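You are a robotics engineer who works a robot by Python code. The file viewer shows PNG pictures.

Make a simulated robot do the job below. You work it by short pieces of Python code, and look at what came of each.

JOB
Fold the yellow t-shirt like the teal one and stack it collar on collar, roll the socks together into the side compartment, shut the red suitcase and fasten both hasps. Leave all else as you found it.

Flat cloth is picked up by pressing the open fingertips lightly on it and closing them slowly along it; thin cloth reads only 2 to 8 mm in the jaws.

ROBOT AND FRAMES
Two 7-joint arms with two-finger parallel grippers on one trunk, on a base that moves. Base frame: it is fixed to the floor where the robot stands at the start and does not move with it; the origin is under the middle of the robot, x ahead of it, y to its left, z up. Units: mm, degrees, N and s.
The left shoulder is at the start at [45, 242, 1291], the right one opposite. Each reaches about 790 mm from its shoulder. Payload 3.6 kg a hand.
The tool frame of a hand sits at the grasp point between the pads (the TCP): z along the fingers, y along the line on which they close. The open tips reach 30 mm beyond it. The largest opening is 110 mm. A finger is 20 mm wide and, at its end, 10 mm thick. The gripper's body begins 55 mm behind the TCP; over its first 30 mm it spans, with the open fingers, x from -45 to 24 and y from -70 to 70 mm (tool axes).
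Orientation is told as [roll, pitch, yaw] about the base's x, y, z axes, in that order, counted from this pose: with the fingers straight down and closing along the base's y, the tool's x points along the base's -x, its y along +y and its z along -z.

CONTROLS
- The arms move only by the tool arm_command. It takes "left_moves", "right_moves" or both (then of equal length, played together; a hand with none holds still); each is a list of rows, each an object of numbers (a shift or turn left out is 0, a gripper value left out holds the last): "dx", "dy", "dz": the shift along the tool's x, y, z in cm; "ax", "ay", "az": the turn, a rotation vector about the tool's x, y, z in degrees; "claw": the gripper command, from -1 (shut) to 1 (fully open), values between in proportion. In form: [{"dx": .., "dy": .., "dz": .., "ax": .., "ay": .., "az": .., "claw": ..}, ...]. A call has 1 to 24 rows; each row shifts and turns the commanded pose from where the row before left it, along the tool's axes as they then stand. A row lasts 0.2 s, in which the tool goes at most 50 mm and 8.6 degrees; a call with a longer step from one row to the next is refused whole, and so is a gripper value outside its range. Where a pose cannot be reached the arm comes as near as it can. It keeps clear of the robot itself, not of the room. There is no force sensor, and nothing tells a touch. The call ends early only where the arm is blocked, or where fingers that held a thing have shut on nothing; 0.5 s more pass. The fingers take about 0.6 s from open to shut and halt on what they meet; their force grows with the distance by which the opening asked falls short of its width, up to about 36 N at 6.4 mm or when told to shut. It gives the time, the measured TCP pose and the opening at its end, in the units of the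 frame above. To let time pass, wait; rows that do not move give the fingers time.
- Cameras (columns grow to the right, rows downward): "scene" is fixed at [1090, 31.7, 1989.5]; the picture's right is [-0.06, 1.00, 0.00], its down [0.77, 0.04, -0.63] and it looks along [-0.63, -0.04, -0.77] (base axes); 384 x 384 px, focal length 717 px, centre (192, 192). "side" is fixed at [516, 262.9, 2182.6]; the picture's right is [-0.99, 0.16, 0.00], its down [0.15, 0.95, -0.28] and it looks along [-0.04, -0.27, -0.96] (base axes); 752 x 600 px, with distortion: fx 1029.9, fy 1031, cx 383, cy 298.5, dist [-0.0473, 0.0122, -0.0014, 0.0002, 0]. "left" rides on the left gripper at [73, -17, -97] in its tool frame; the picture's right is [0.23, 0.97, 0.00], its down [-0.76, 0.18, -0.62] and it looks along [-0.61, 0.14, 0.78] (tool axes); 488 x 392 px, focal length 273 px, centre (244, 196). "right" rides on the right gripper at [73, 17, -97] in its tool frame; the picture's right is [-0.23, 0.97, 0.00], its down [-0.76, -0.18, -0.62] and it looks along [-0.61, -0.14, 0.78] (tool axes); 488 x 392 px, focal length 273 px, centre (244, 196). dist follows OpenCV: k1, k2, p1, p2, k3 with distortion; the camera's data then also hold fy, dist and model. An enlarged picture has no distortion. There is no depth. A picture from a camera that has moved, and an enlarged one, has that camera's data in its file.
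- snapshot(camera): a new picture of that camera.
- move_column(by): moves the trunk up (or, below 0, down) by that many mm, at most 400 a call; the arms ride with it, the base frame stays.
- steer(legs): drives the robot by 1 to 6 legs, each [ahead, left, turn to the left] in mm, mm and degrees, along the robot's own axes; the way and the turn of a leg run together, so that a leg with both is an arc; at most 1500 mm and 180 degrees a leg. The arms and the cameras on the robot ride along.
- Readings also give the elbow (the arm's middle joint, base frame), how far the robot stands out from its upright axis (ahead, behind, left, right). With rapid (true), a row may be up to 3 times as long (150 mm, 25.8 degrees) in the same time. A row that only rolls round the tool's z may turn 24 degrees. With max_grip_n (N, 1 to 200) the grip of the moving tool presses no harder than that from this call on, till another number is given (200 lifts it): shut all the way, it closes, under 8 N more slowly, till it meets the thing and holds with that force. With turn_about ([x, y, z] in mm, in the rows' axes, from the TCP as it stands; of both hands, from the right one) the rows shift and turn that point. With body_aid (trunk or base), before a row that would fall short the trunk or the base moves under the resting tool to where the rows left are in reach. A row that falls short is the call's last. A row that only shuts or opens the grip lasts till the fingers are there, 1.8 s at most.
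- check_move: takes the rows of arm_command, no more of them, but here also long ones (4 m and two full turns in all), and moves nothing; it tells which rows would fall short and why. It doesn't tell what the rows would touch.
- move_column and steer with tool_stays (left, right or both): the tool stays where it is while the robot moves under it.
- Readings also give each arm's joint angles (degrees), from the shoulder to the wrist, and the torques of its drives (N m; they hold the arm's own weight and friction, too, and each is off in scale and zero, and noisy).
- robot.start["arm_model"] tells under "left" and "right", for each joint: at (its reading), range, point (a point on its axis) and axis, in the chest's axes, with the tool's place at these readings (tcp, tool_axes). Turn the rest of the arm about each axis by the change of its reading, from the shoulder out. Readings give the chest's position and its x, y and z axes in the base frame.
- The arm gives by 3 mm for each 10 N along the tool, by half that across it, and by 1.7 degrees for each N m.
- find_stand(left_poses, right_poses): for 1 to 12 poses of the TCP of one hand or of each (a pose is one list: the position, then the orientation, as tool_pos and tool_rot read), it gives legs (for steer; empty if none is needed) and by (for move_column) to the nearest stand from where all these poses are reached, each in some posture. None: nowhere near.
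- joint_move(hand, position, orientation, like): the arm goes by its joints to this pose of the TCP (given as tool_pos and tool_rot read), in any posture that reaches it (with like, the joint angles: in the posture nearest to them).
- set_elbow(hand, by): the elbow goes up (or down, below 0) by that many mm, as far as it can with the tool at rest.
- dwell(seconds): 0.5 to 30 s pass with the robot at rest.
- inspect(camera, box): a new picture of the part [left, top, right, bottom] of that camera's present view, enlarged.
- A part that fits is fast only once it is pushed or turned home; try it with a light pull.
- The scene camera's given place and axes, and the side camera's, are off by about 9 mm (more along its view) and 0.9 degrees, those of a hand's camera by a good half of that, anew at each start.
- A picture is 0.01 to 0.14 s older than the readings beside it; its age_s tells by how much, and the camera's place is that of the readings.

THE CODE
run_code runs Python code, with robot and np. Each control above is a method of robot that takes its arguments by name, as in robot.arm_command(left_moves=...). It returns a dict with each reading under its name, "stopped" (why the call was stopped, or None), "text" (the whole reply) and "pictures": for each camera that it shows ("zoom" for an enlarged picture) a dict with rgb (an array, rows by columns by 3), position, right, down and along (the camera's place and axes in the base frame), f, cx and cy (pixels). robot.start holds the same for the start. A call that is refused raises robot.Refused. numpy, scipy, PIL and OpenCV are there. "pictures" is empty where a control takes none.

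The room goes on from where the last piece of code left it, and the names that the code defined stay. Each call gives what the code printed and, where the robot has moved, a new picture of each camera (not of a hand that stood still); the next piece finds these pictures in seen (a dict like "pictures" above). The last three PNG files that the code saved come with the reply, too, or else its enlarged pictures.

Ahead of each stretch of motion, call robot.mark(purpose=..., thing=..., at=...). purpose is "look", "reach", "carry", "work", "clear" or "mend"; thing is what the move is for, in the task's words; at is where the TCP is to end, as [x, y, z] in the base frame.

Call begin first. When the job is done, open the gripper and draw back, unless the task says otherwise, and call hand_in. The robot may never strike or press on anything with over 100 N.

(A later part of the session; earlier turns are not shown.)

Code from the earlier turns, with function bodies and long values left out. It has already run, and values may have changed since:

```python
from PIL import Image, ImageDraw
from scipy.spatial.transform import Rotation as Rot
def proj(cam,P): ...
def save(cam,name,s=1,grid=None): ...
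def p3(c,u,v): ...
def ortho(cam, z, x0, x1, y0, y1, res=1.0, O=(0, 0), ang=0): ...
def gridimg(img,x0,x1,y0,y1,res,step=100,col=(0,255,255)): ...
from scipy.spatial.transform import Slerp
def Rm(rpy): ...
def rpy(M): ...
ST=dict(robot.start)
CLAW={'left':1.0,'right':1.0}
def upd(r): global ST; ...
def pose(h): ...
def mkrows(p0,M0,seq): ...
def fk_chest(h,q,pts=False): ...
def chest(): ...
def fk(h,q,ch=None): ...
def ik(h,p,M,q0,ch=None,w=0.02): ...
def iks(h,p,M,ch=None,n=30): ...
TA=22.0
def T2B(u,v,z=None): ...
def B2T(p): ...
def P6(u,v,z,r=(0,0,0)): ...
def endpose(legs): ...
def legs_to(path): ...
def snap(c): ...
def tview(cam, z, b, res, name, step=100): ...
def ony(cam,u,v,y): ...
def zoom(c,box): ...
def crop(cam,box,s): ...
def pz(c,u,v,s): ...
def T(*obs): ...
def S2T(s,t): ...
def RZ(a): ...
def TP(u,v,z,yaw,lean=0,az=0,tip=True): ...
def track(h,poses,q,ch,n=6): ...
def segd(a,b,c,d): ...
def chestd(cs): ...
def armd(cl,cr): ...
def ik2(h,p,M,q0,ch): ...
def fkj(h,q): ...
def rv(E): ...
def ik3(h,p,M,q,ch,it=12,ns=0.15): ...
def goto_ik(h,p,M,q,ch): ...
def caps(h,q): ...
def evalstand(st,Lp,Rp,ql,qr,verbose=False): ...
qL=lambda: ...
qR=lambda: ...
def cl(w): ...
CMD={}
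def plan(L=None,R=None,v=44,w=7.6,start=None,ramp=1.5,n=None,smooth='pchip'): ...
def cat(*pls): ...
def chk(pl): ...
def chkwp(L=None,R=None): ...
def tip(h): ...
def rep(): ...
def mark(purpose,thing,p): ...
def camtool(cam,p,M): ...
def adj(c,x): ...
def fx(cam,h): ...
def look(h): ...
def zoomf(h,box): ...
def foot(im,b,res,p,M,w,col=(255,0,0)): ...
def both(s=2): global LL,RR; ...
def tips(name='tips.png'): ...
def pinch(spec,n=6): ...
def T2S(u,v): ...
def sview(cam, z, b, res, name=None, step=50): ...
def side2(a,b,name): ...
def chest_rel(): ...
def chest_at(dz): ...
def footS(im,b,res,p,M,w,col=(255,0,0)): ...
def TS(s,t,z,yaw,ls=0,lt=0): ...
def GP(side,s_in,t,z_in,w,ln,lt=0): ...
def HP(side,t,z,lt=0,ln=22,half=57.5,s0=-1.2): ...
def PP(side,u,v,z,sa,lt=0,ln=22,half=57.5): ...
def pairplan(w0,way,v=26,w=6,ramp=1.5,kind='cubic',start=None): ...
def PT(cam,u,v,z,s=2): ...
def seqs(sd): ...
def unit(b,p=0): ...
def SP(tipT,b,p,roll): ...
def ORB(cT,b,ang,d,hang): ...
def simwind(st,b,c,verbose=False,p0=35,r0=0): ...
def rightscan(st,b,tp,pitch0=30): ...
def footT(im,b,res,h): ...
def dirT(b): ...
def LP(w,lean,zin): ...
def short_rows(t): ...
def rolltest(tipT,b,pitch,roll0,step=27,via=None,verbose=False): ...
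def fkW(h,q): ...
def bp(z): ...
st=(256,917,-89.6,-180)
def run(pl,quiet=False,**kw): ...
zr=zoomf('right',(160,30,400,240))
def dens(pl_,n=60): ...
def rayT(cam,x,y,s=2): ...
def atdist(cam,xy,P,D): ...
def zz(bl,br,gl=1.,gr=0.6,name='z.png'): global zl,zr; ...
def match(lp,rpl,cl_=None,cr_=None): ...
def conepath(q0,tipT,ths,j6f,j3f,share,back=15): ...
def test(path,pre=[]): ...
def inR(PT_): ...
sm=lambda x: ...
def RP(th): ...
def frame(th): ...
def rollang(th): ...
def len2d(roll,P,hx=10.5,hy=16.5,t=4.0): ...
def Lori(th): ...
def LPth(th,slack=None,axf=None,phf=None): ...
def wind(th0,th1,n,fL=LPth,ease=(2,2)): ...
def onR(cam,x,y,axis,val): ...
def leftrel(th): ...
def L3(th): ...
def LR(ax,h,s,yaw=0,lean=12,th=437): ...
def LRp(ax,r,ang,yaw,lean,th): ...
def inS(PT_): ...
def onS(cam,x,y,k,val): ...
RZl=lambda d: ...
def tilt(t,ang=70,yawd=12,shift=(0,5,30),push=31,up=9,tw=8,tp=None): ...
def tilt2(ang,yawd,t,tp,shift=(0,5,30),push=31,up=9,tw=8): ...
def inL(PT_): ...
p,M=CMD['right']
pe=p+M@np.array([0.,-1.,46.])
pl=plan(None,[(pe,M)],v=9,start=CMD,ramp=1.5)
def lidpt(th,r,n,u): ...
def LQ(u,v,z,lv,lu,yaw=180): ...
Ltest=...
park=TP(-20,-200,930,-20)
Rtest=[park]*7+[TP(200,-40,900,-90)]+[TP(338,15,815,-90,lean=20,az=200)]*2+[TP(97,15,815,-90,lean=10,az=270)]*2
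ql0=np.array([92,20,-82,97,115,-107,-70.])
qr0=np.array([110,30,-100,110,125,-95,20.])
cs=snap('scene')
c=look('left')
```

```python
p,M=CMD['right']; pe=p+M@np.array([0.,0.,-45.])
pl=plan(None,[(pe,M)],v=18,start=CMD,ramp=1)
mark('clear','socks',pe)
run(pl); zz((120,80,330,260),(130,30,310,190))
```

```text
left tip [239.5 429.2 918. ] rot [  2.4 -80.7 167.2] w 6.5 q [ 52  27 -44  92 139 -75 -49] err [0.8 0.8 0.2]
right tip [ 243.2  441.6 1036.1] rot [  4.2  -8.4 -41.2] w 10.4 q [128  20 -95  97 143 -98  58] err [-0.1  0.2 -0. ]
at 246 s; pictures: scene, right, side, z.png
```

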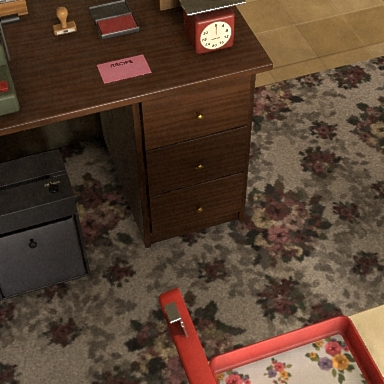

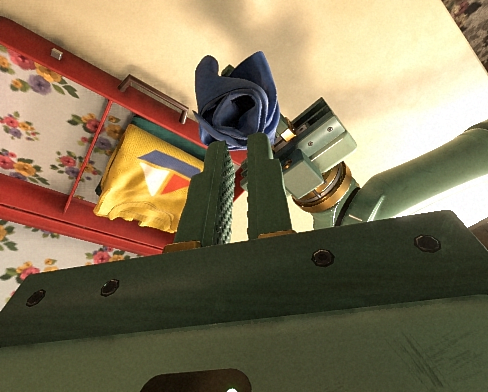

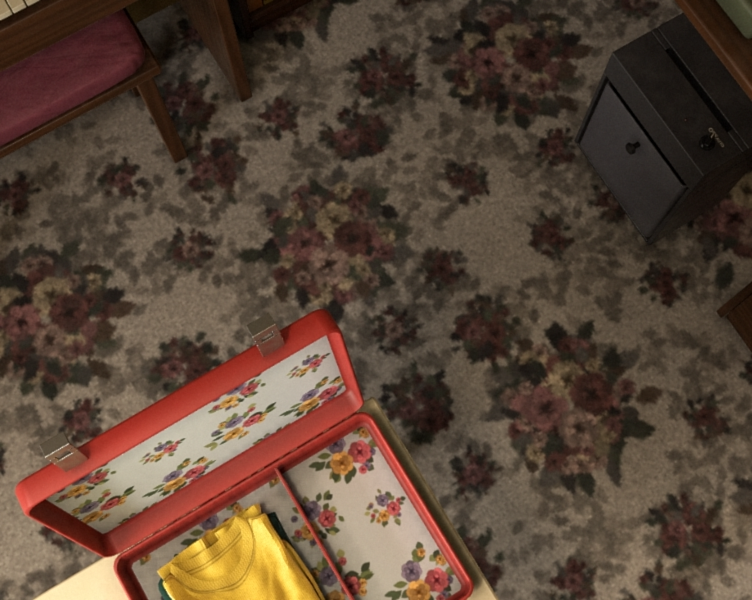

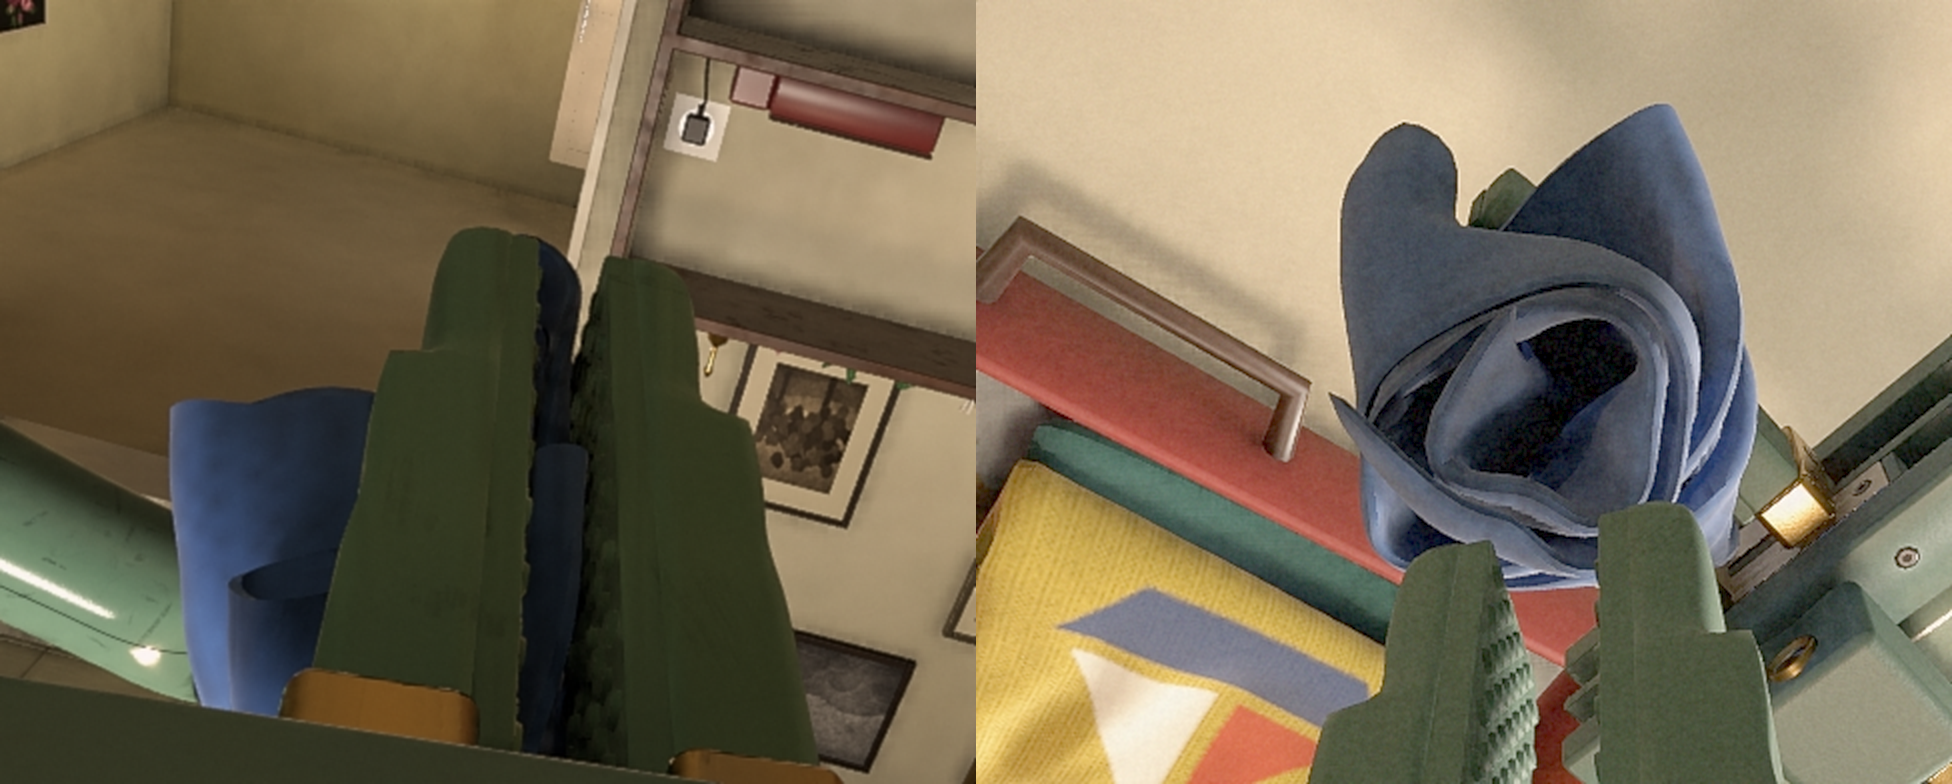

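```python
SF=(-305,195,-12)
def fromstand(pm,S):
    """pose that, carried along from the present stand to S, becomes pm"""
    x,y,h=ST['robot x, y, heading']; Rr=RZ(h-(S[2]+TA)); p,M=pm[:2]
    return np.array([x,y,0])+Rr@(p-np.r_[T2B(S[0],S[1]),0]),Rr@M
Lc=fromstand(LQ(135,215,905,15,-20),SF); Rc=fromstand(TP(-20,-215,975,45),SF)
print(B2T(Lc[0]+30*Lc[1][:,2]).round(),B2T(Rc[0]+30*Rc[1][:,2]).round())
pL,ML=CMD['left']; pRr,MRr=CMD['right']
sL=Slerp([0,1],Rot.from_matrix([ML,Lc[1]])); sR=Slerp([0,1],Rot.from_matrix([MRr,Rc[1]]))
Lp=[(pL+(Lc[0]-pL)*t,sL(t).as_matrix()) for t in (0.2,0.6,1)]
Rp=[(pRr+(Rc[0]-pRr)*t+np.array([0,0,z]),sR(t).as_matrix()) for t,z in ((0.3,18),(0.7,15),(1,0))]
print(evalstand(st,Lp,Rp,qL(),qR(),True))
pl=plan(Lp,Rp,v=40,w=7.6,start=CMD,ramp=2,smooth='cubic'); t=chk(pl)
path=[(-150,925,-62),(-345,640,-36),SF]
legs=legs_to(path); print(legs,endpose(legs))
# sample the way: distance to the table legs, and where the hands pass
x,y,h=ST['robot x, y, heading']; R0=RZ(h); relL=R0.T@(Lc[0]-np.array([x,y,0])); relR=R0.T@(Rc[0]-np.array([x,y,0]))
for i in range(3):
    for f in (.25,.5,.75,1):
        c_,h_=endpose(legs[:i]+[[k*f for k in legs[i]]]); c_=np.array(c_[:2]); Rh=RZ(h_)
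        print(c_.round(),round(h_),'legs',round(np.linalg.norm(c_-[35,585])),round(np.linalg.norm(c_-[35,40])),'L',(c_+(Rh@relL)[:2]).round(),'R',(c_+(Rh@relR)[:2]).round())
```

```text
[370. 492. 905.] [-83. 551. 975.]
[ 58.  28. -44.  91. 141. -91. -49.] 0.0 [ 130.   37.  -95.  112.  148. -104.   56.] 0.0 chest 148 arms 148
[  68.   31.  -49.   96.  144. -113.  -51.] 0.0 [ 134.   61. -100.  127.  149. -113.   47.] 0.0 chest 165 arms 292
[  77.   37.  -57.  109.  143. -126.  -56.] 0.0 [ 135.   81. -106.  132.  148. -123.   37.] 0.0 chest 208 arms 381
err 0 0 margin 20 12 chest 148 arms 148
14 rows: every row is in reach
[[-108.1, -395.6, 27.6], [87.9, -337.0, 26.0], [219.1, -393.1, 24.0]] (array([-305. ,  195.1]), -11.999999999999993)
[156. 938.] -83 legs 373 906 L [330. 522.] R [-137.  533.]
[ 54. 946.] -76 legs 361 906 L [277. 554.] R [-189.  509.]
[-49. 942.] -69 legs 366 905 L [220. 579.] R [-237.  479.]
[-150.  925.] -62 legs 387 904 L [160. 598.] R [-281.  443.]
[-211.  863.] -55 legs 371 858 L [135. 572.] R [-286.  369.]
[-264.  794.] -49 legs 364 811 L [112. 544.] R [-283.  295.]
[-309.  719.] -42 legs 369 761 L [ 93. 514.] R [-271.  221.]
[-345.  640.] -36 legs 384 710 L [ 77. 482.] R [-251.  150.]
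[-353.  528.] -30 legs 392 623 L [ 84. 415.] R [-208.   50.]
[-348.  415.] -24 legs 419 537 L [ 98. 349.] R [-155.  -45.]
[-332.  304.] -18 legs 462 453 L [118. 284.] R [ -92. -133.]
[-305.  195.] -12 legs 517 374 L [145. 222.] R [ -20. -215.]
at 246 s; pictures: scene, side
```

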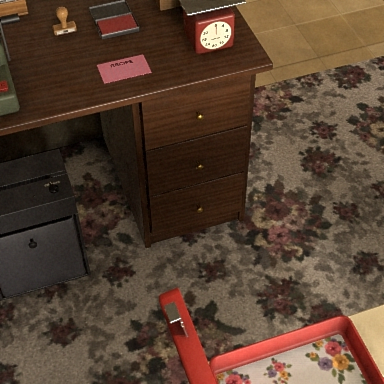

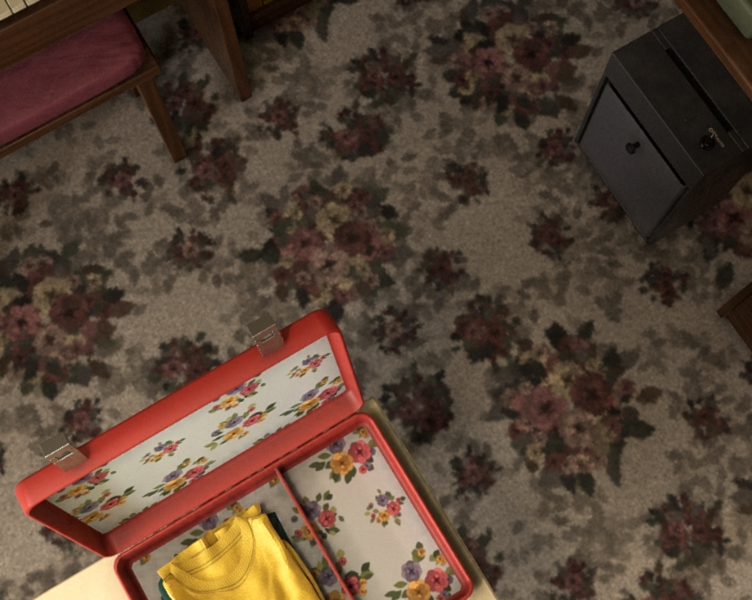

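```python
mark('carry','socks',LQ(135,170,784,35,0)[0])
run(pl); print(ST['stands out'],B2T(ST['right_elbow']).round(),B2T(ST['left_elbow']).round())
x,y,h=ST['robot x, y, heading']; relE=RZ(h).T@(np.array(ST['right_elbow'])-np.array([x,y,0])); print(relE.round())
for i in range(3):
    for f in (.5,1):
        c_,h_=endpose(legs[:i]+[[k*f for k in legs[i]]]); print((np.array(c_[:2])+(RZ(h_)@relE)[:2]).round())
both()
```

```text
left tip [389.5 476.1 959.3] rot [ 15.9 -19.4  97.3] w 4.6 q [  77   39  -59  110  142 -123  -58] err [ 0.2  1.3 -0.1]
right tip [ -84.   551.8 1033.7] rot [  0.2  -0.1 -32.8] w 10.4 q [ 130   81 -101  133  147 -123   38] err [-1.   0.6 -1.3]
[560.0, 310.0, 490.0, 610.0] [-291.  748. 1142.] [ 672.  578. 1015.]
[ 166. -548. 1142.]
[-437.  651.]
[-556.  521.]
[-569.  309.]
[-533.   99.]
[-420. -153.]
[-257. -376.]
at 250 s; pictures: scene, right, left, side, both.png
```

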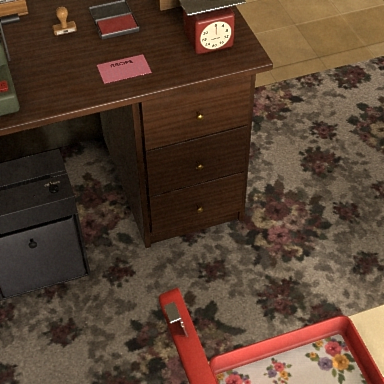

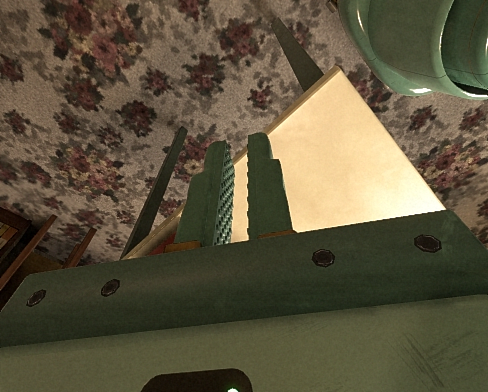

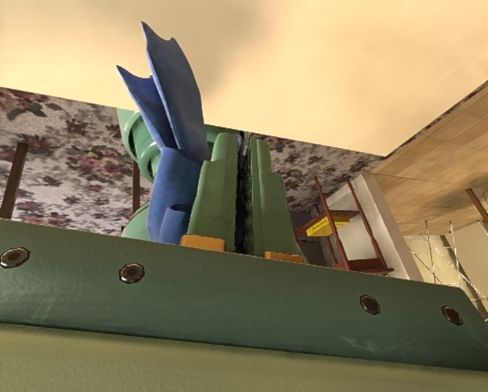

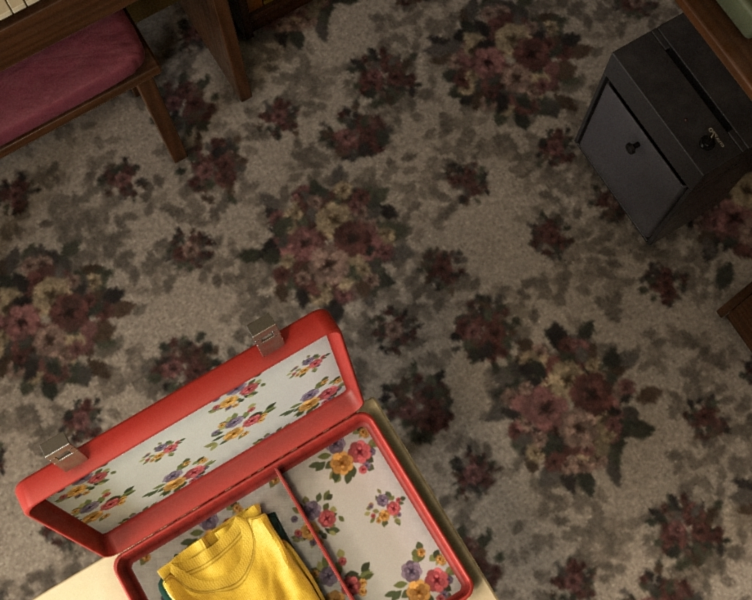

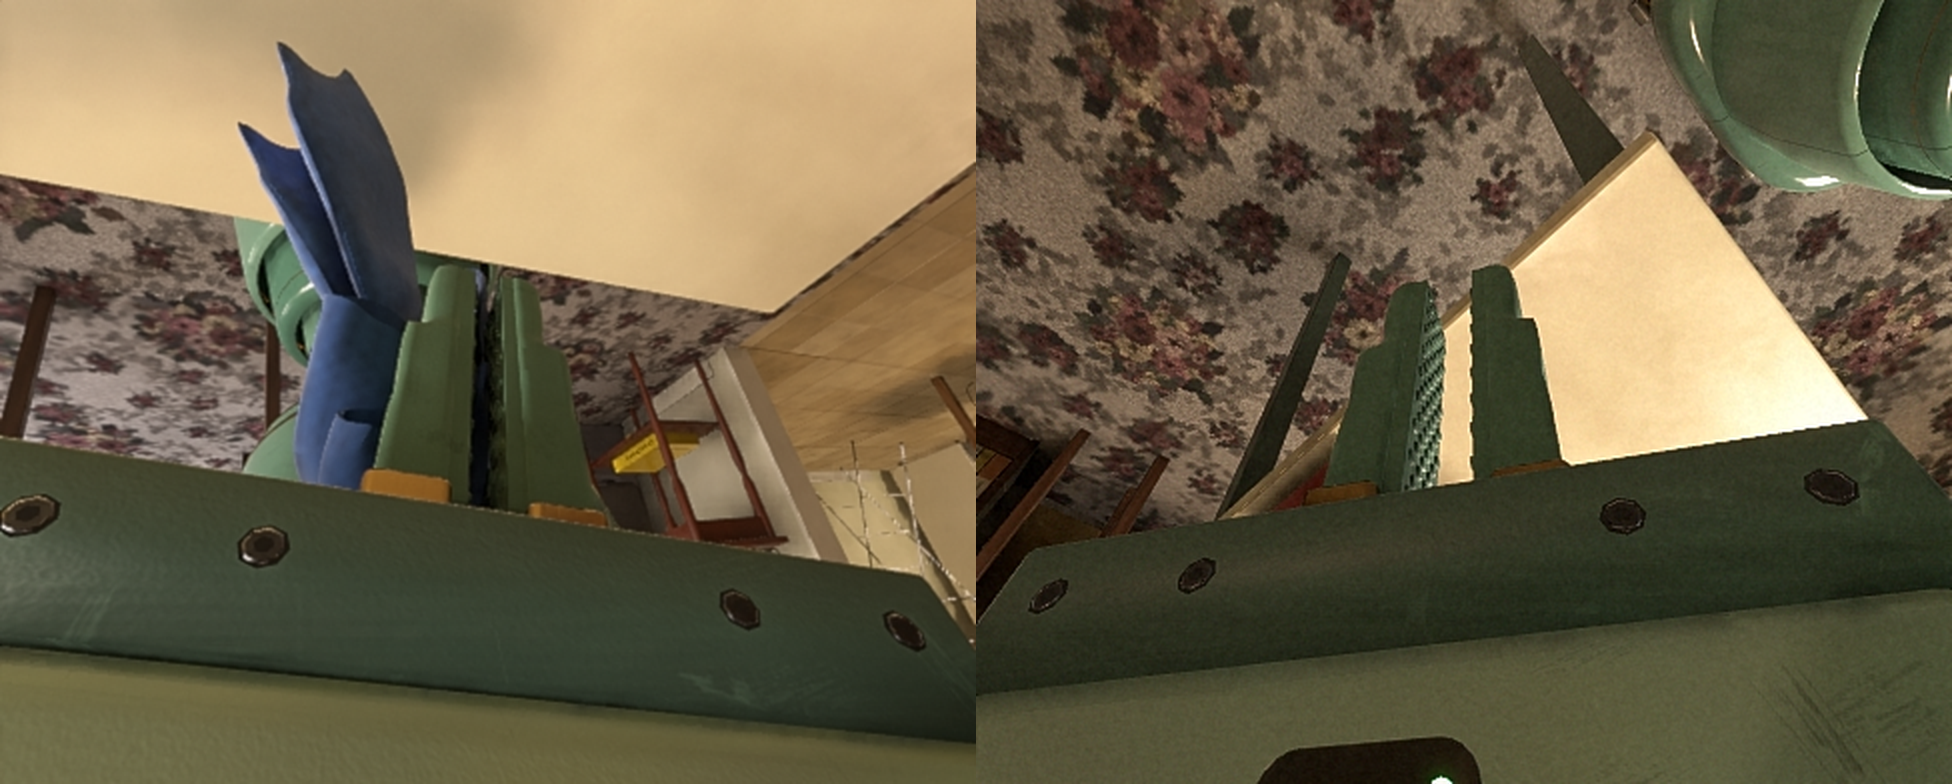

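```python
print(ST['left_tool_pos'],ST['right_tool_pos'],B2T(ST['left_tool_pos']),B2T(ST['right_tool_pos']))
print(B2T(Lc[0]),B2T(Rc[0]),B2T(CMD['left'][0]),B2T(Lp[-1][0]))
print(ST['chest position'],ST.get('trunk travel left (down, up)'))
zz((90,10,310,260),(130,30,310,190),gl=0.75)
```

```text
[655.9, 596.7, 932.1] [200.5, 485.3, 1003.7] [380.1 484.6 932.1] [ -83.9  551.9 1003.7]
[379.4 483.5 932.2] [ -83.1  551.  1005. ] [379.4 483.5 932.2] [379.4 483.5 932.2]
[406.2, 877.0, 1115.8] [-228.0, 535.0]
at 252 s; pictures: z.png
```

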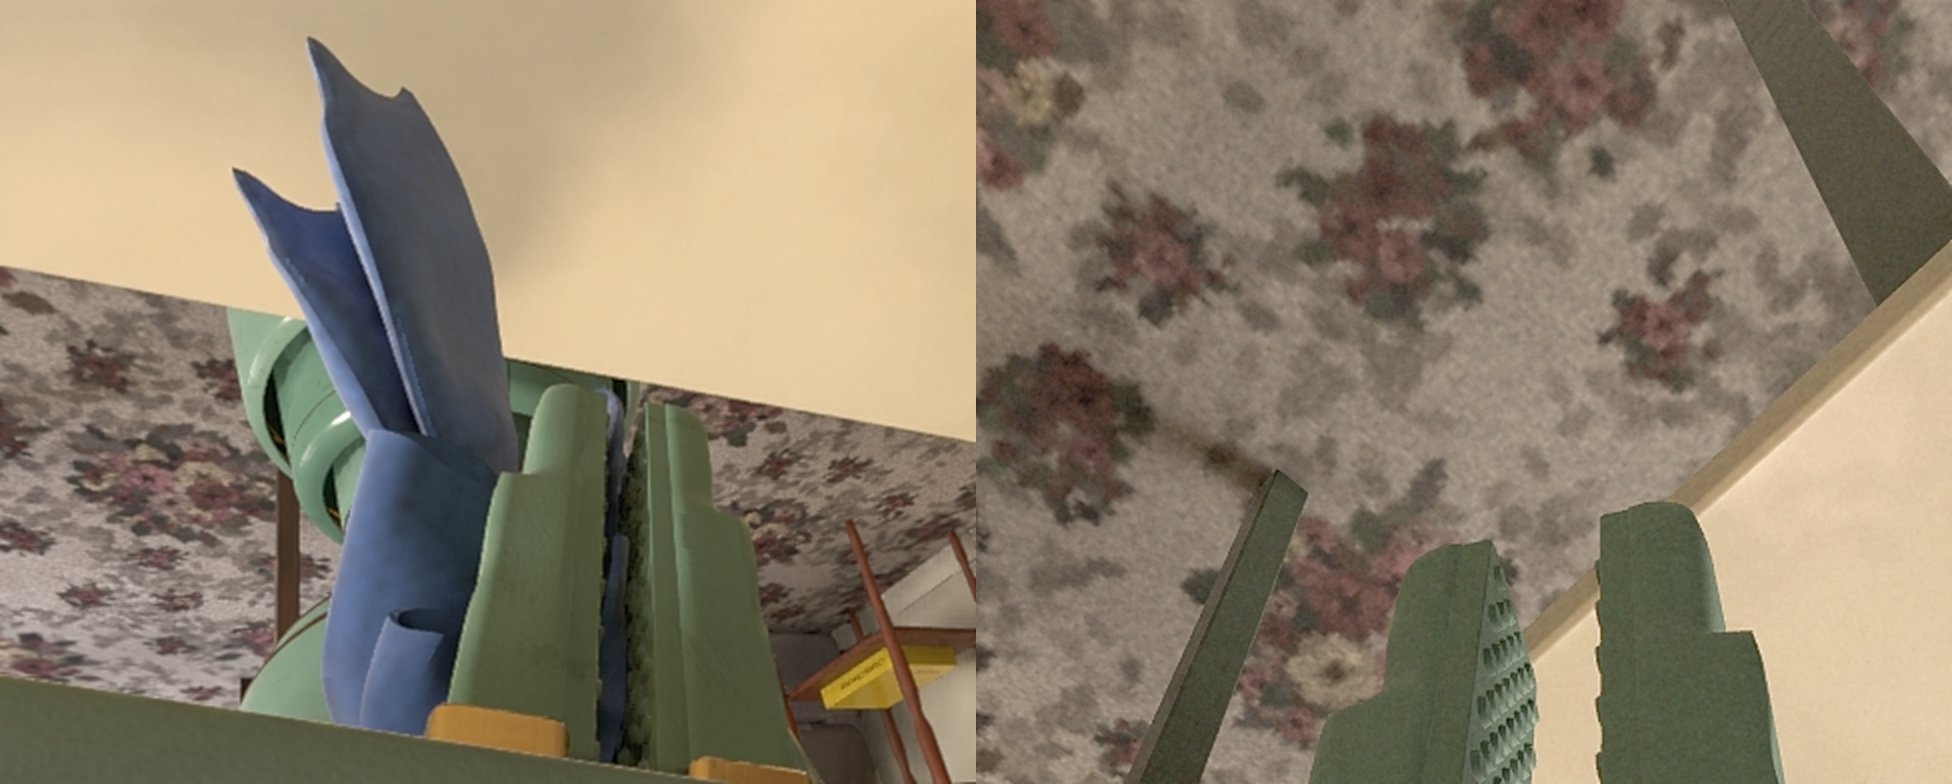

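```python
R0=np.diag([-1.,1.,-1.]); rep()
ch=chest()
pg=SP((165,462,930),-17,20,5)
qg,e,m=goto_ik('right',*pg,np.array([100,52,-112,128,-130,10,-150.]),ch); print(qg.round(),e)
q0=qR()
for t in np.linspace(0,1,9):
    q=q0+(qg-q0)*t; p,M,P=fkW('right',q); print(round(t,2),'tips',B2T(p+30*M[:,2]).round(),'cam',B2T(p+M@np.array([73,17,-97])).round(),'chest',round(chestd(caps('right',q))))
# where the toes hang now (one view, 38 mm between the corners)
zl=zoomf('left',(90,10,310,260))
for xy in ((310,40),(405,92),(235,170),(338,205)): print(xy,[np.round(PT(zl,*xy,z)).tolist() for z in (780,800,820)])
```

```text
left tip [370.7 493.1 904.9] rot [ 15.9 -19.4  97.3] w 4.6 q [  77   39  -59  110  142 -123  -58] err [ 0.2  1.3 -0.1]
right tip [-83.8 552.  973.7] rot [  0.2  -0.1 -32.8] w 10.4 q [ 130   81 -101  133  147 -123   38] err [-1.   0.6 -1.3]
[ 122.   60. -136.  128. -135.  -13. -138.] 5.358512439521961e-08
0.0 tips [-84. 552. 974.] cam [-136.  606. 1101.] chest 206
0.12 tips [-116.  457.  972.] cam [-156.  543. 1085.] chest 228
0.25 tips [-130.  372. 1010.] cam [-165.  481. 1104.] chest 230
0.38 tips [-107.  316. 1072.] cam [-139.  438. 1148.] chest 233
0.5 tips [ -43.  300. 1126.] cam [ -72.  433. 1183.] chest 235
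0.62 tips [  45.  326. 1142.] cam [  13.  467. 1170.] chest 237
0.75 tips [ 125.  378. 1104.] cam [  72.  516. 1097.] chest 199
0.88 tips [ 167.  432. 1023.] cam [ 76. 543. 992.] chest 194
1.0 tips [165. 462. 930.] cam [ 34. 526. 907.] chest 187
(310, 40) [[415.0, 513.0, 780.0], [417.0, 502.0, 800.0], [418.0, 491.0, 820.0]]
(405, 92) [[393.0, 518.0, 780.0], [396.0, 506.0, 800.0], [400.0, 495.0, 820.0]]
(235, 170) [[428.0, 551.0, 780.0], [429.0, 536.0, 800.0], [429.0, 522.0, 820.0]]
(338, 205) [[403.0, 554.0, 780.0], [405.0, 539.0, 800.0], [408.0, 524.0, 820.0]]
at 255 s; pictures: 495_zoom.png
```

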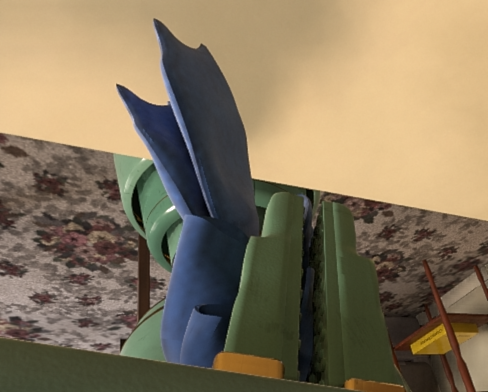

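```python
pL,ML=CMD['left']; tL=pL+30*ML[:,2]
Mn=RZ(64)@ML; tn=T2B(290,392,1012)
Lp=[(tL+(tn-tL)*f+np.array([0,0,z])-30*(RZ(64*f)@ML)[:,2],RZ(64*f)@ML) for f,z in ((0.4,15),(1,0))]
pl=plan(Lp,None,v=20,w=6,start=CMD,ramp=3); t=chk(pl)
print(evalstand(st,Lp,[CMD['right']]*2,qL(),qR(),True))
if 'every row' in t:
    mark('mend','socks',Lp[-1][0]); run(pl)
    rp=Rot.from_matrix(pg[1]@R0.T).as_euler('xyz',degrees=True)
    mark('mend','socks',pg[0])
    r=upd(robot.joint_move(hand='right',position=[float(v_) for v_ in pg[0]],orientation=[float(v_) for v_ in rp],like=[float(v_) for v_ in qg]))
    print(r['stopped']); CMD['right']=pg; rep()
    both()
```

```text
14 rows: every row is in reach
[  88.   35.  -60.  106.  137. -115.  -36.] 0.0 [ 132.   81. -102.  132.  148. -124.   38.] 0.0 chest 208 arms 374
[  99.   28.  -66.  101.  123. -106.   -0.] 0.0 [ 133.   81. -103.  132.  148. -124.   38.] 0.0 chest 208 arms 351
err 0 0 margin 27 12 chest 208 arms 351
left tip [ 290.7  393.4 1012. ] rot [ 16.2 -19.3 161.1] w 4.2 q [  98   29  -66  103  122 -106    1] err [ 0.1  1.7 -0. ]
right tip [-83.6 551.7 973.7] rot [  0.1   0.  -32.8] w 10.4 q [ 130   81 -101  133  147 -123   38] err [-0.7  0.5 -1.3]
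None
left tip [ 290.5  392.9 1012.5] rot [ 16.2 -19.3 161. ] w 4.2 q [  98   29  -66  103  122 -106    0] err [0.1 1.2 0.5]
right tip [165.6 462.3 930.2] rot [ 14.  -69.6 -31.8] w 10.4 q [ 122   60 -137  128 -134  -13 -138] err [0.4 0.5 0. ]
at 266 s; pictures: scene, right, left, side, both.png
```

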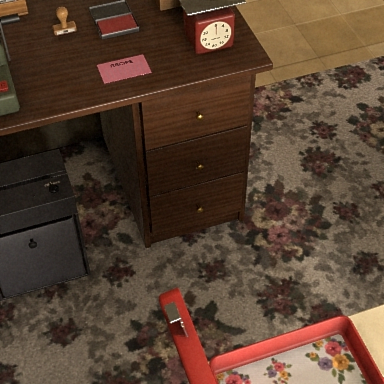

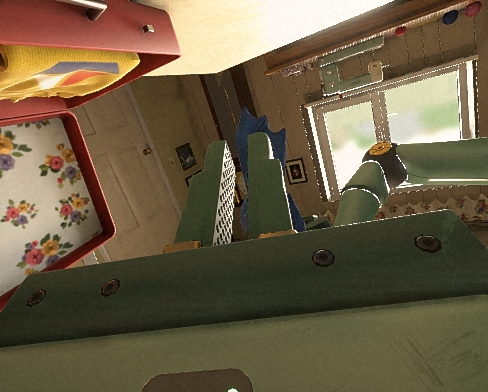

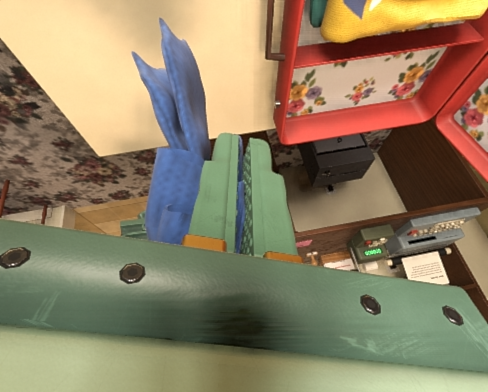

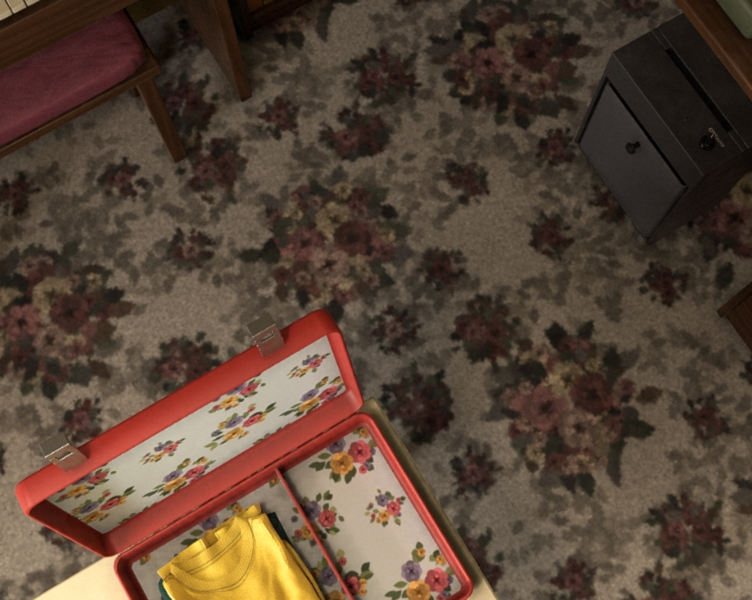

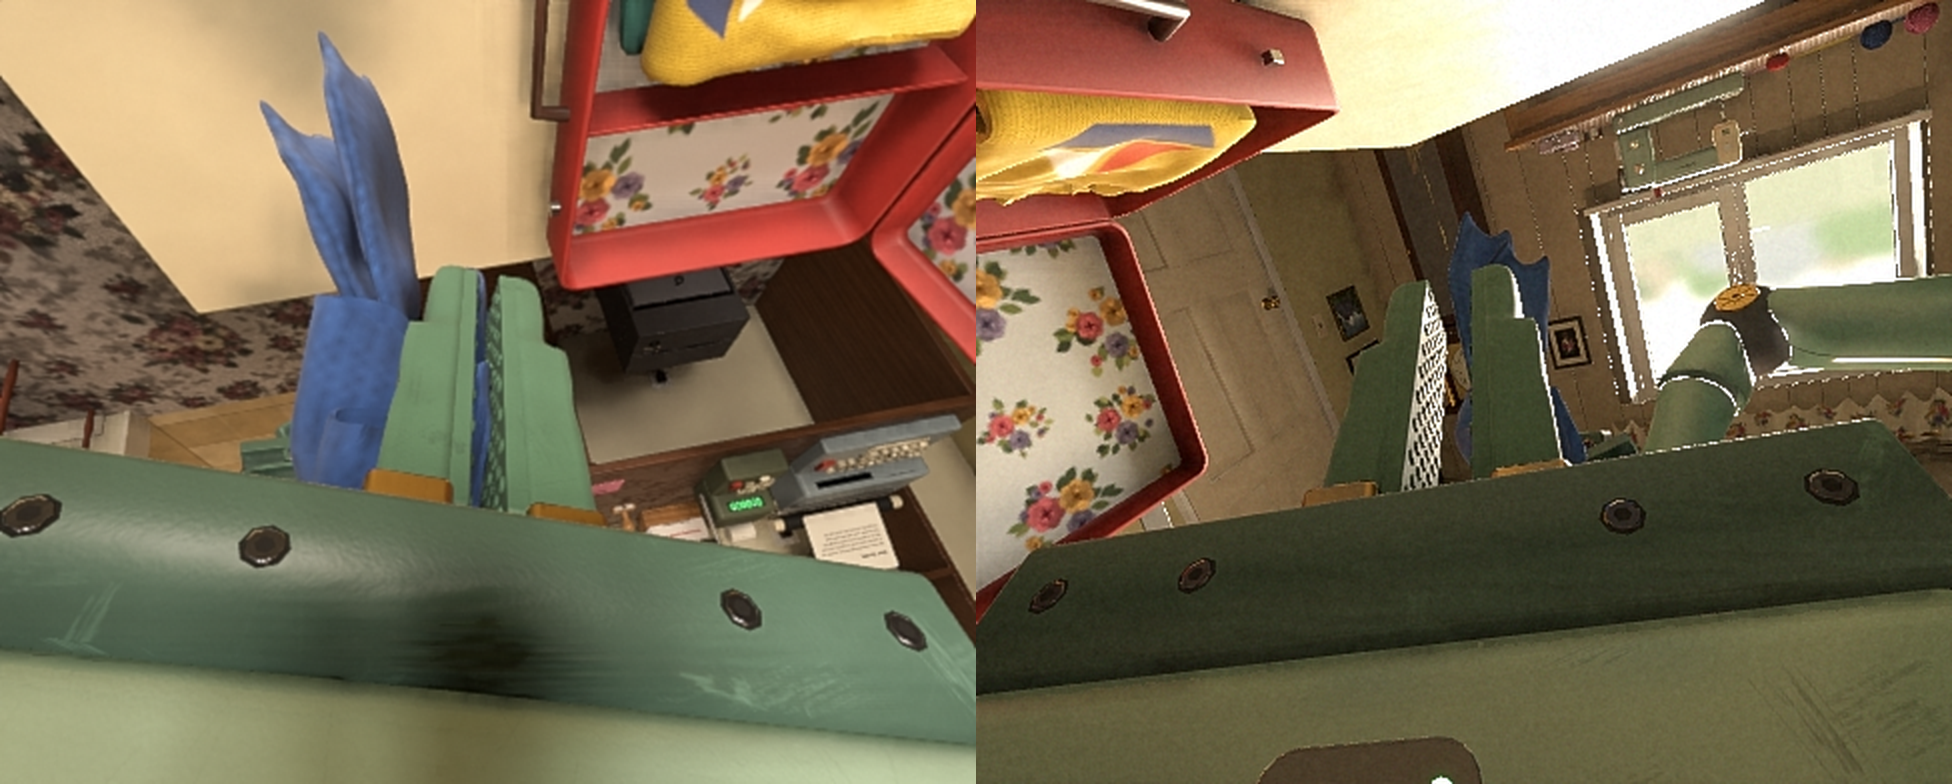

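```python
r=upd(robot.arm_command(right_moves=[dict(claw=float(cl(76)))])); CLAW['right']=float(cl(76)); rep()
zz((90,5,310,255),(170,90,370,250),gl=0.9,gr=0.55)
```

```text
left tip [ 290.4  392.8 1012.5] rot [ 16.2 -19.3 161. ] w 4.2 q [  98   29  -66  103  122 -106    0] err [0.1 1.1 0.5]
right tip [164.8 462.4 930.3] rot [ 13.2 -69.7 -31. ] w 76.3 q [ 122   61 -137  128 -134  -13 -139] err [-0.3  0.3  0.1]
at 270 s; pictures: scene, right, side, z.png
```

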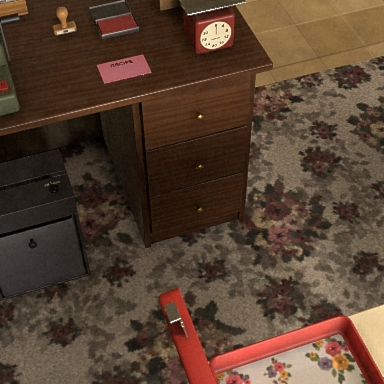

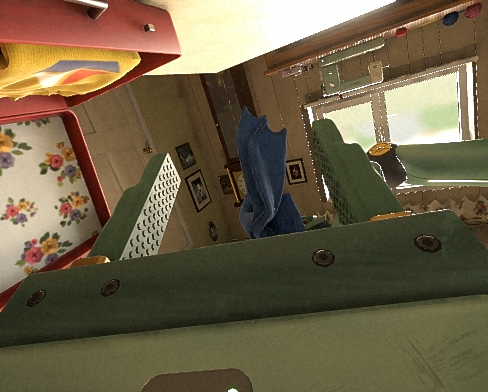

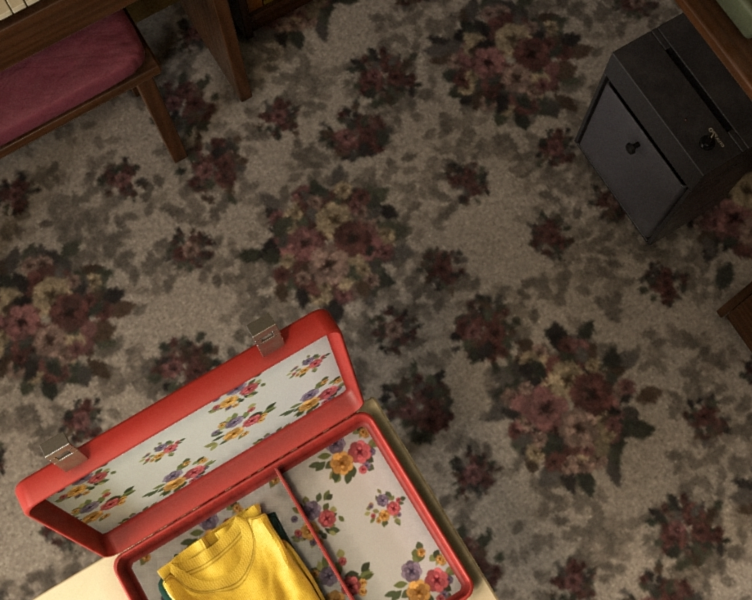

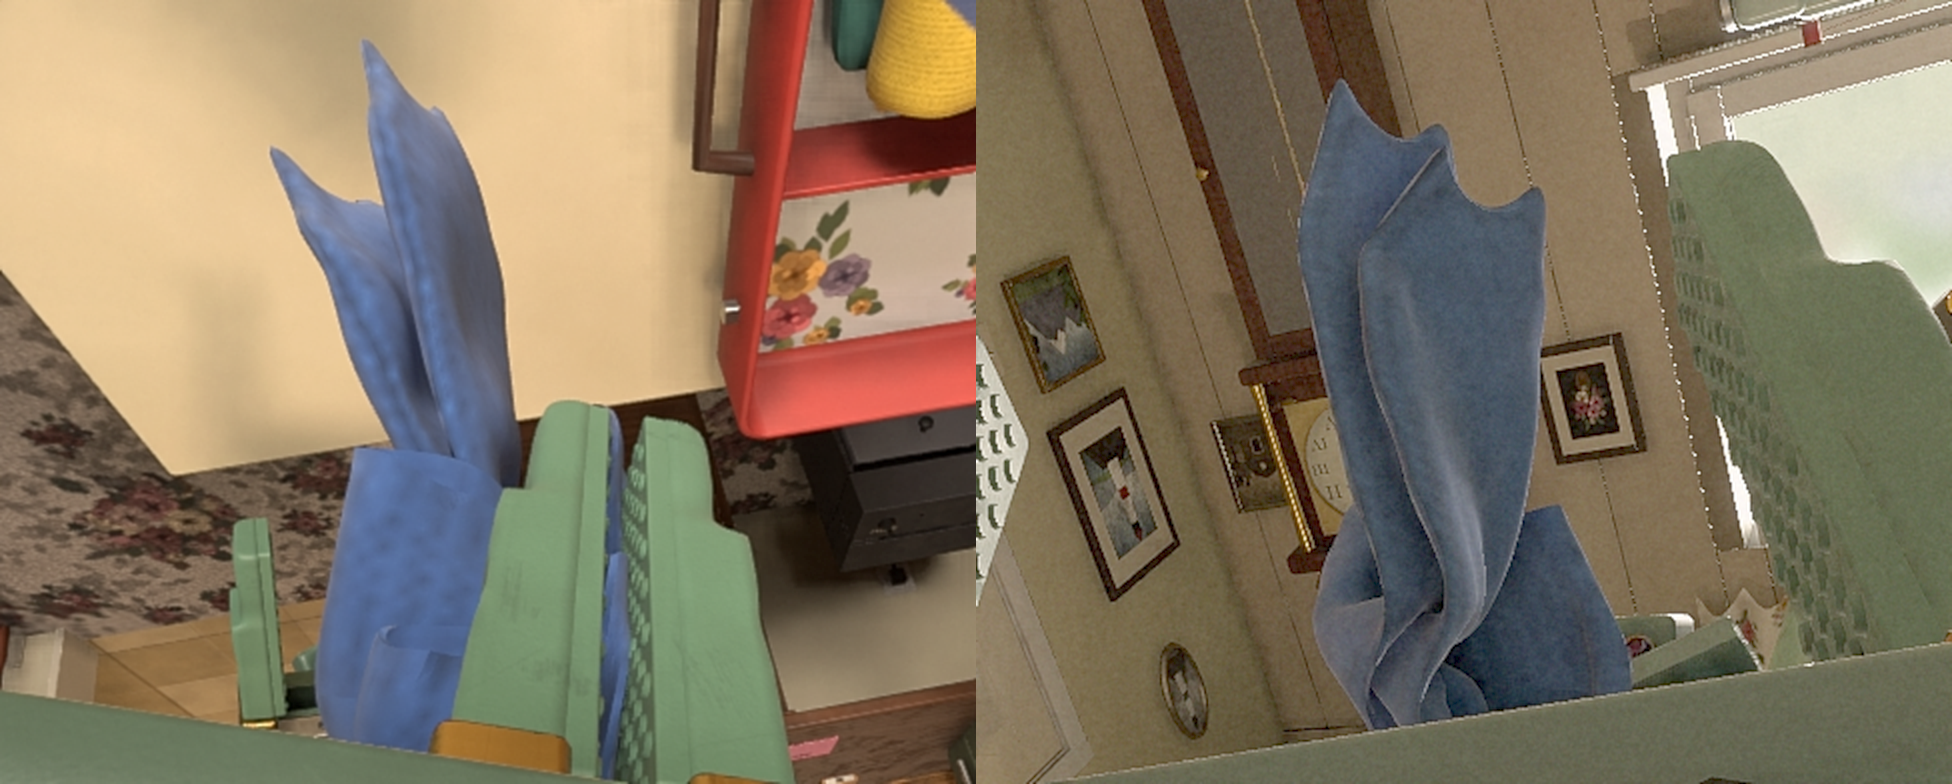

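```python
Lq={'S1a':(365,42),'S1b':(437,108),'S2a':(272,150),'S2b':(362,203),'cuff':(356,450)}
Rq={'S1l':(364,80),'S1r':(462,125),'S2l':(470,150),'S2r':(562,188),'cuff':(586,507)}
for k1,p1_ in Lq.items():
    for k2,p2_ in Rq.items():
        P,e=T(pz(zl,*p1_,2),pz(zr,*p2_,2))
        if max(e)<7: print(k1,k2,P,e)
print('S2 left edge(L) vs S2 right edge(R)'); match([(305,235),(345,340),(395,445)],[(562,188),(568,280),(560,420),(535,560),(495,630),(455,680)])
print('S2 left edge(L) vs S2 left edge(R)'); match([(305,235),(345,340),(395,445)],[(470,150),(386,250),(392,380),(440,500),(470,590),(450,660)])
print('S1 right edge(L) vs S1 left edge(R)'); match([(470,170),(503,300),(518,470)],[(364,80),(322,230),(345,370),(385,520),(408,610),(395,690)])
print('S1 left edge(L) vs S1 left edge(R)'); match([(372,130),(410,290),(448,450)],[(364,80),(322,230),(345,370),(385,520),(408,610),(395,690)])
```

```text
S1a S1l [301.4 420.  905.4] [6.8, 6.8]
S1a S1r [312.9 425.5 920.9] [1.1, 1.1]
S1a S2l [315.8 424.8 926.6] [1.0, 1.0]
S1a cuff [ 370.1  412.7 1031.9] [0.0, 0.0]
S1b S1l [290.4 415.8 906.5] [1.5, 1.5]
S1b cuff [ 365.7  411.3 1031.2] [2.8, 2.8]
S2a S2r [304.9 445.8 937.9] [1.1, 1.1]
S2a cuff [ 359.7  419.7 1027.8] [3.3, 3.3]
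S2b S1l [266.4 432.8 905.7] [4.8, 4.8]
S2b S1r [279.2 436.7 919.4] [2.0, 2.0]
S2b S2l [282.7 435.8 924.4] [2.0, 2.0]
S2b cuff [ 353.7  417.8 1025.9] [0.4, 0.4]
cuff S1l [181.6 464.2 906.7] [0.1, 0.1]
cuff S1r [194.1 465.3 915.6] [4.2, 4.2]
cuff S2l [198.  464.1 919.1] [4.1, 4.1]
cuff cuff [ 297.9  435.5 1005.7] [1.8, 1.8]
S2 left edge(L) vs S2 right edge(R)
(305, 235) [313.0, 436.0, 974.0] 0.0
(345, 340) [304.0, 433.0, 989.0] 0.1
(395, 445) [295.0, 428.0, 1004.0] 0.1
S2 left edge(L) vs S2 left edge(R)
(305, 235) [274.0, 445.0, 924.0] 3.8
(345, 340) [244.0, 449.0, 923.0] 0.0
(395, 445) [214.0, 445.0, 935.0] 0.1
S1 right edge(L) vs S1 left edge(R)
(470, 170) [284.0, 410.0, 921.0] 0.1
(503, 300) [268.0, 408.0, 945.0] 0.1
(518, 470) [257.0, 410.0, 984.0] 0.0
S1 left edge(L) vs S1 left edge(R)
(372, 130) [284.0, 425.0, 906.0] 4.9
(410, 290) [247.0, 431.0, 913.0] 0.1
(448, 450) [224.0, 429.0, 948.0] 0.1
at 270 s; pictures: none, as the robot has not moved
```

```python
pL,ML=CMD['left']; piv=T2B(298,431,1012)
def rotL(ang,f):
    Rg=RZ(ang); return piv+RZ(TA)@np.array([-14,-5,0])*f+Rg@(pL-piv),Rg@ML
Lp=[rotL(140*f,f) for f in (.2,.4,.6,.8,1)]
print(evalstand(st,Lp,[CMD['right']]*5,qL(),qR(),True))
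pl=plan(Lp,None,v=20,w=7.6,start=CMD,ramp=3,smooth='cubic'); t=chk(pl)
```

```text
[ 105.   30.  -73.  109.  115. -105.   33.] 0.0 [ 123.   62. -137.  128. -139.  -13. -133.] 0.0 chest 189 arms 154
[ 115.   28.  -84.  113.  115. -108.   69.] 0.0 [ 123.   62. -136.  128. -140.  -12. -132.] 0.0 chest 159 arms 160
[ 126.   22.  -95.  111.  123. -111.  102.] 0.0 [ 123.   62. -136.  128. -141.  -12. -132.] 0.0 chest 140 arms 151
[ 135.   13. -106.  105.  137. -112.  128.] 0.0 [ 123.   62. -136.  128. -141.  -12. -132.] 0.0 chest 134 arms 139
[ 141.    3. -114.   95.  152. -111.  148.] 0.0 [ 123.   62. -136.  128. -141.  -12. -132.] 0.0 chest 157 arms 135
err 0 0 margin 12 10 chest 134 arms 135
22 rows: every row is in reach
at 270 s; pictures: scene, side
```

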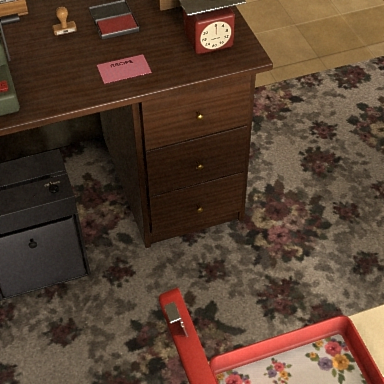

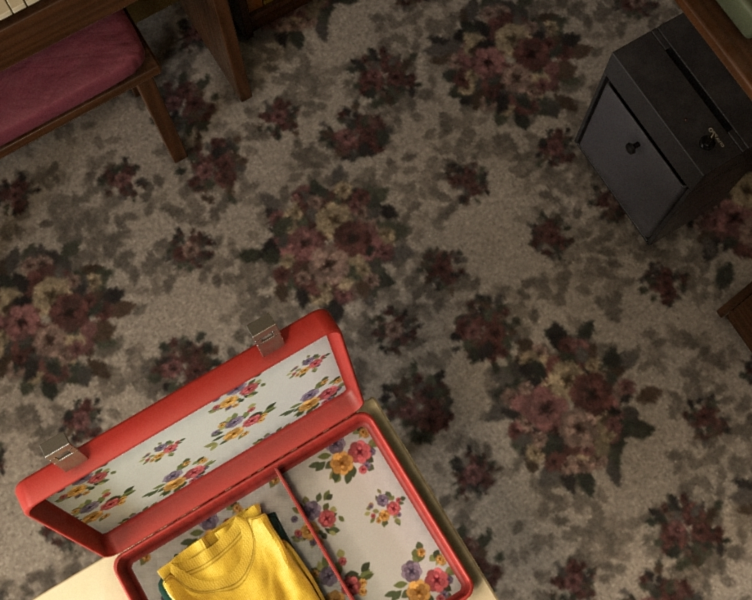

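```python
z2=zoomf('right',(225,170,325,250)); im=Image.fromarray(z2['rgb']).resize((1464,1176),Image.LANCZOS); Image.fromarray((255*np.clip(np.asarray(im)/255.*2.2,0,1)**0.7).astype(np.uint8)).save('z2.png')
pLm,MLm=pose('left')
for nm,loc in (('tips',(0,0,30)),('root end of U, top',(-55,0,-20)),('root end, tips level',(-55,0,30)),('heel bump',(0,-8,46))):
    P=pLm+MLm@np.array(loc); print(nm,B2T(P).round(),(proj(z2,P)*3).round())
```

```text
tips [ 290.  393. 1013.] [398. 546.]
root end of U, top [ 261.  418. 1076.] [ 800. 1468.]
root end, tips level [ 241.  410. 1031.] [ 438. 1081.]
heel bump [286. 398. 996.] [374. 363.]
at 270 s; pictures: z2.png
```

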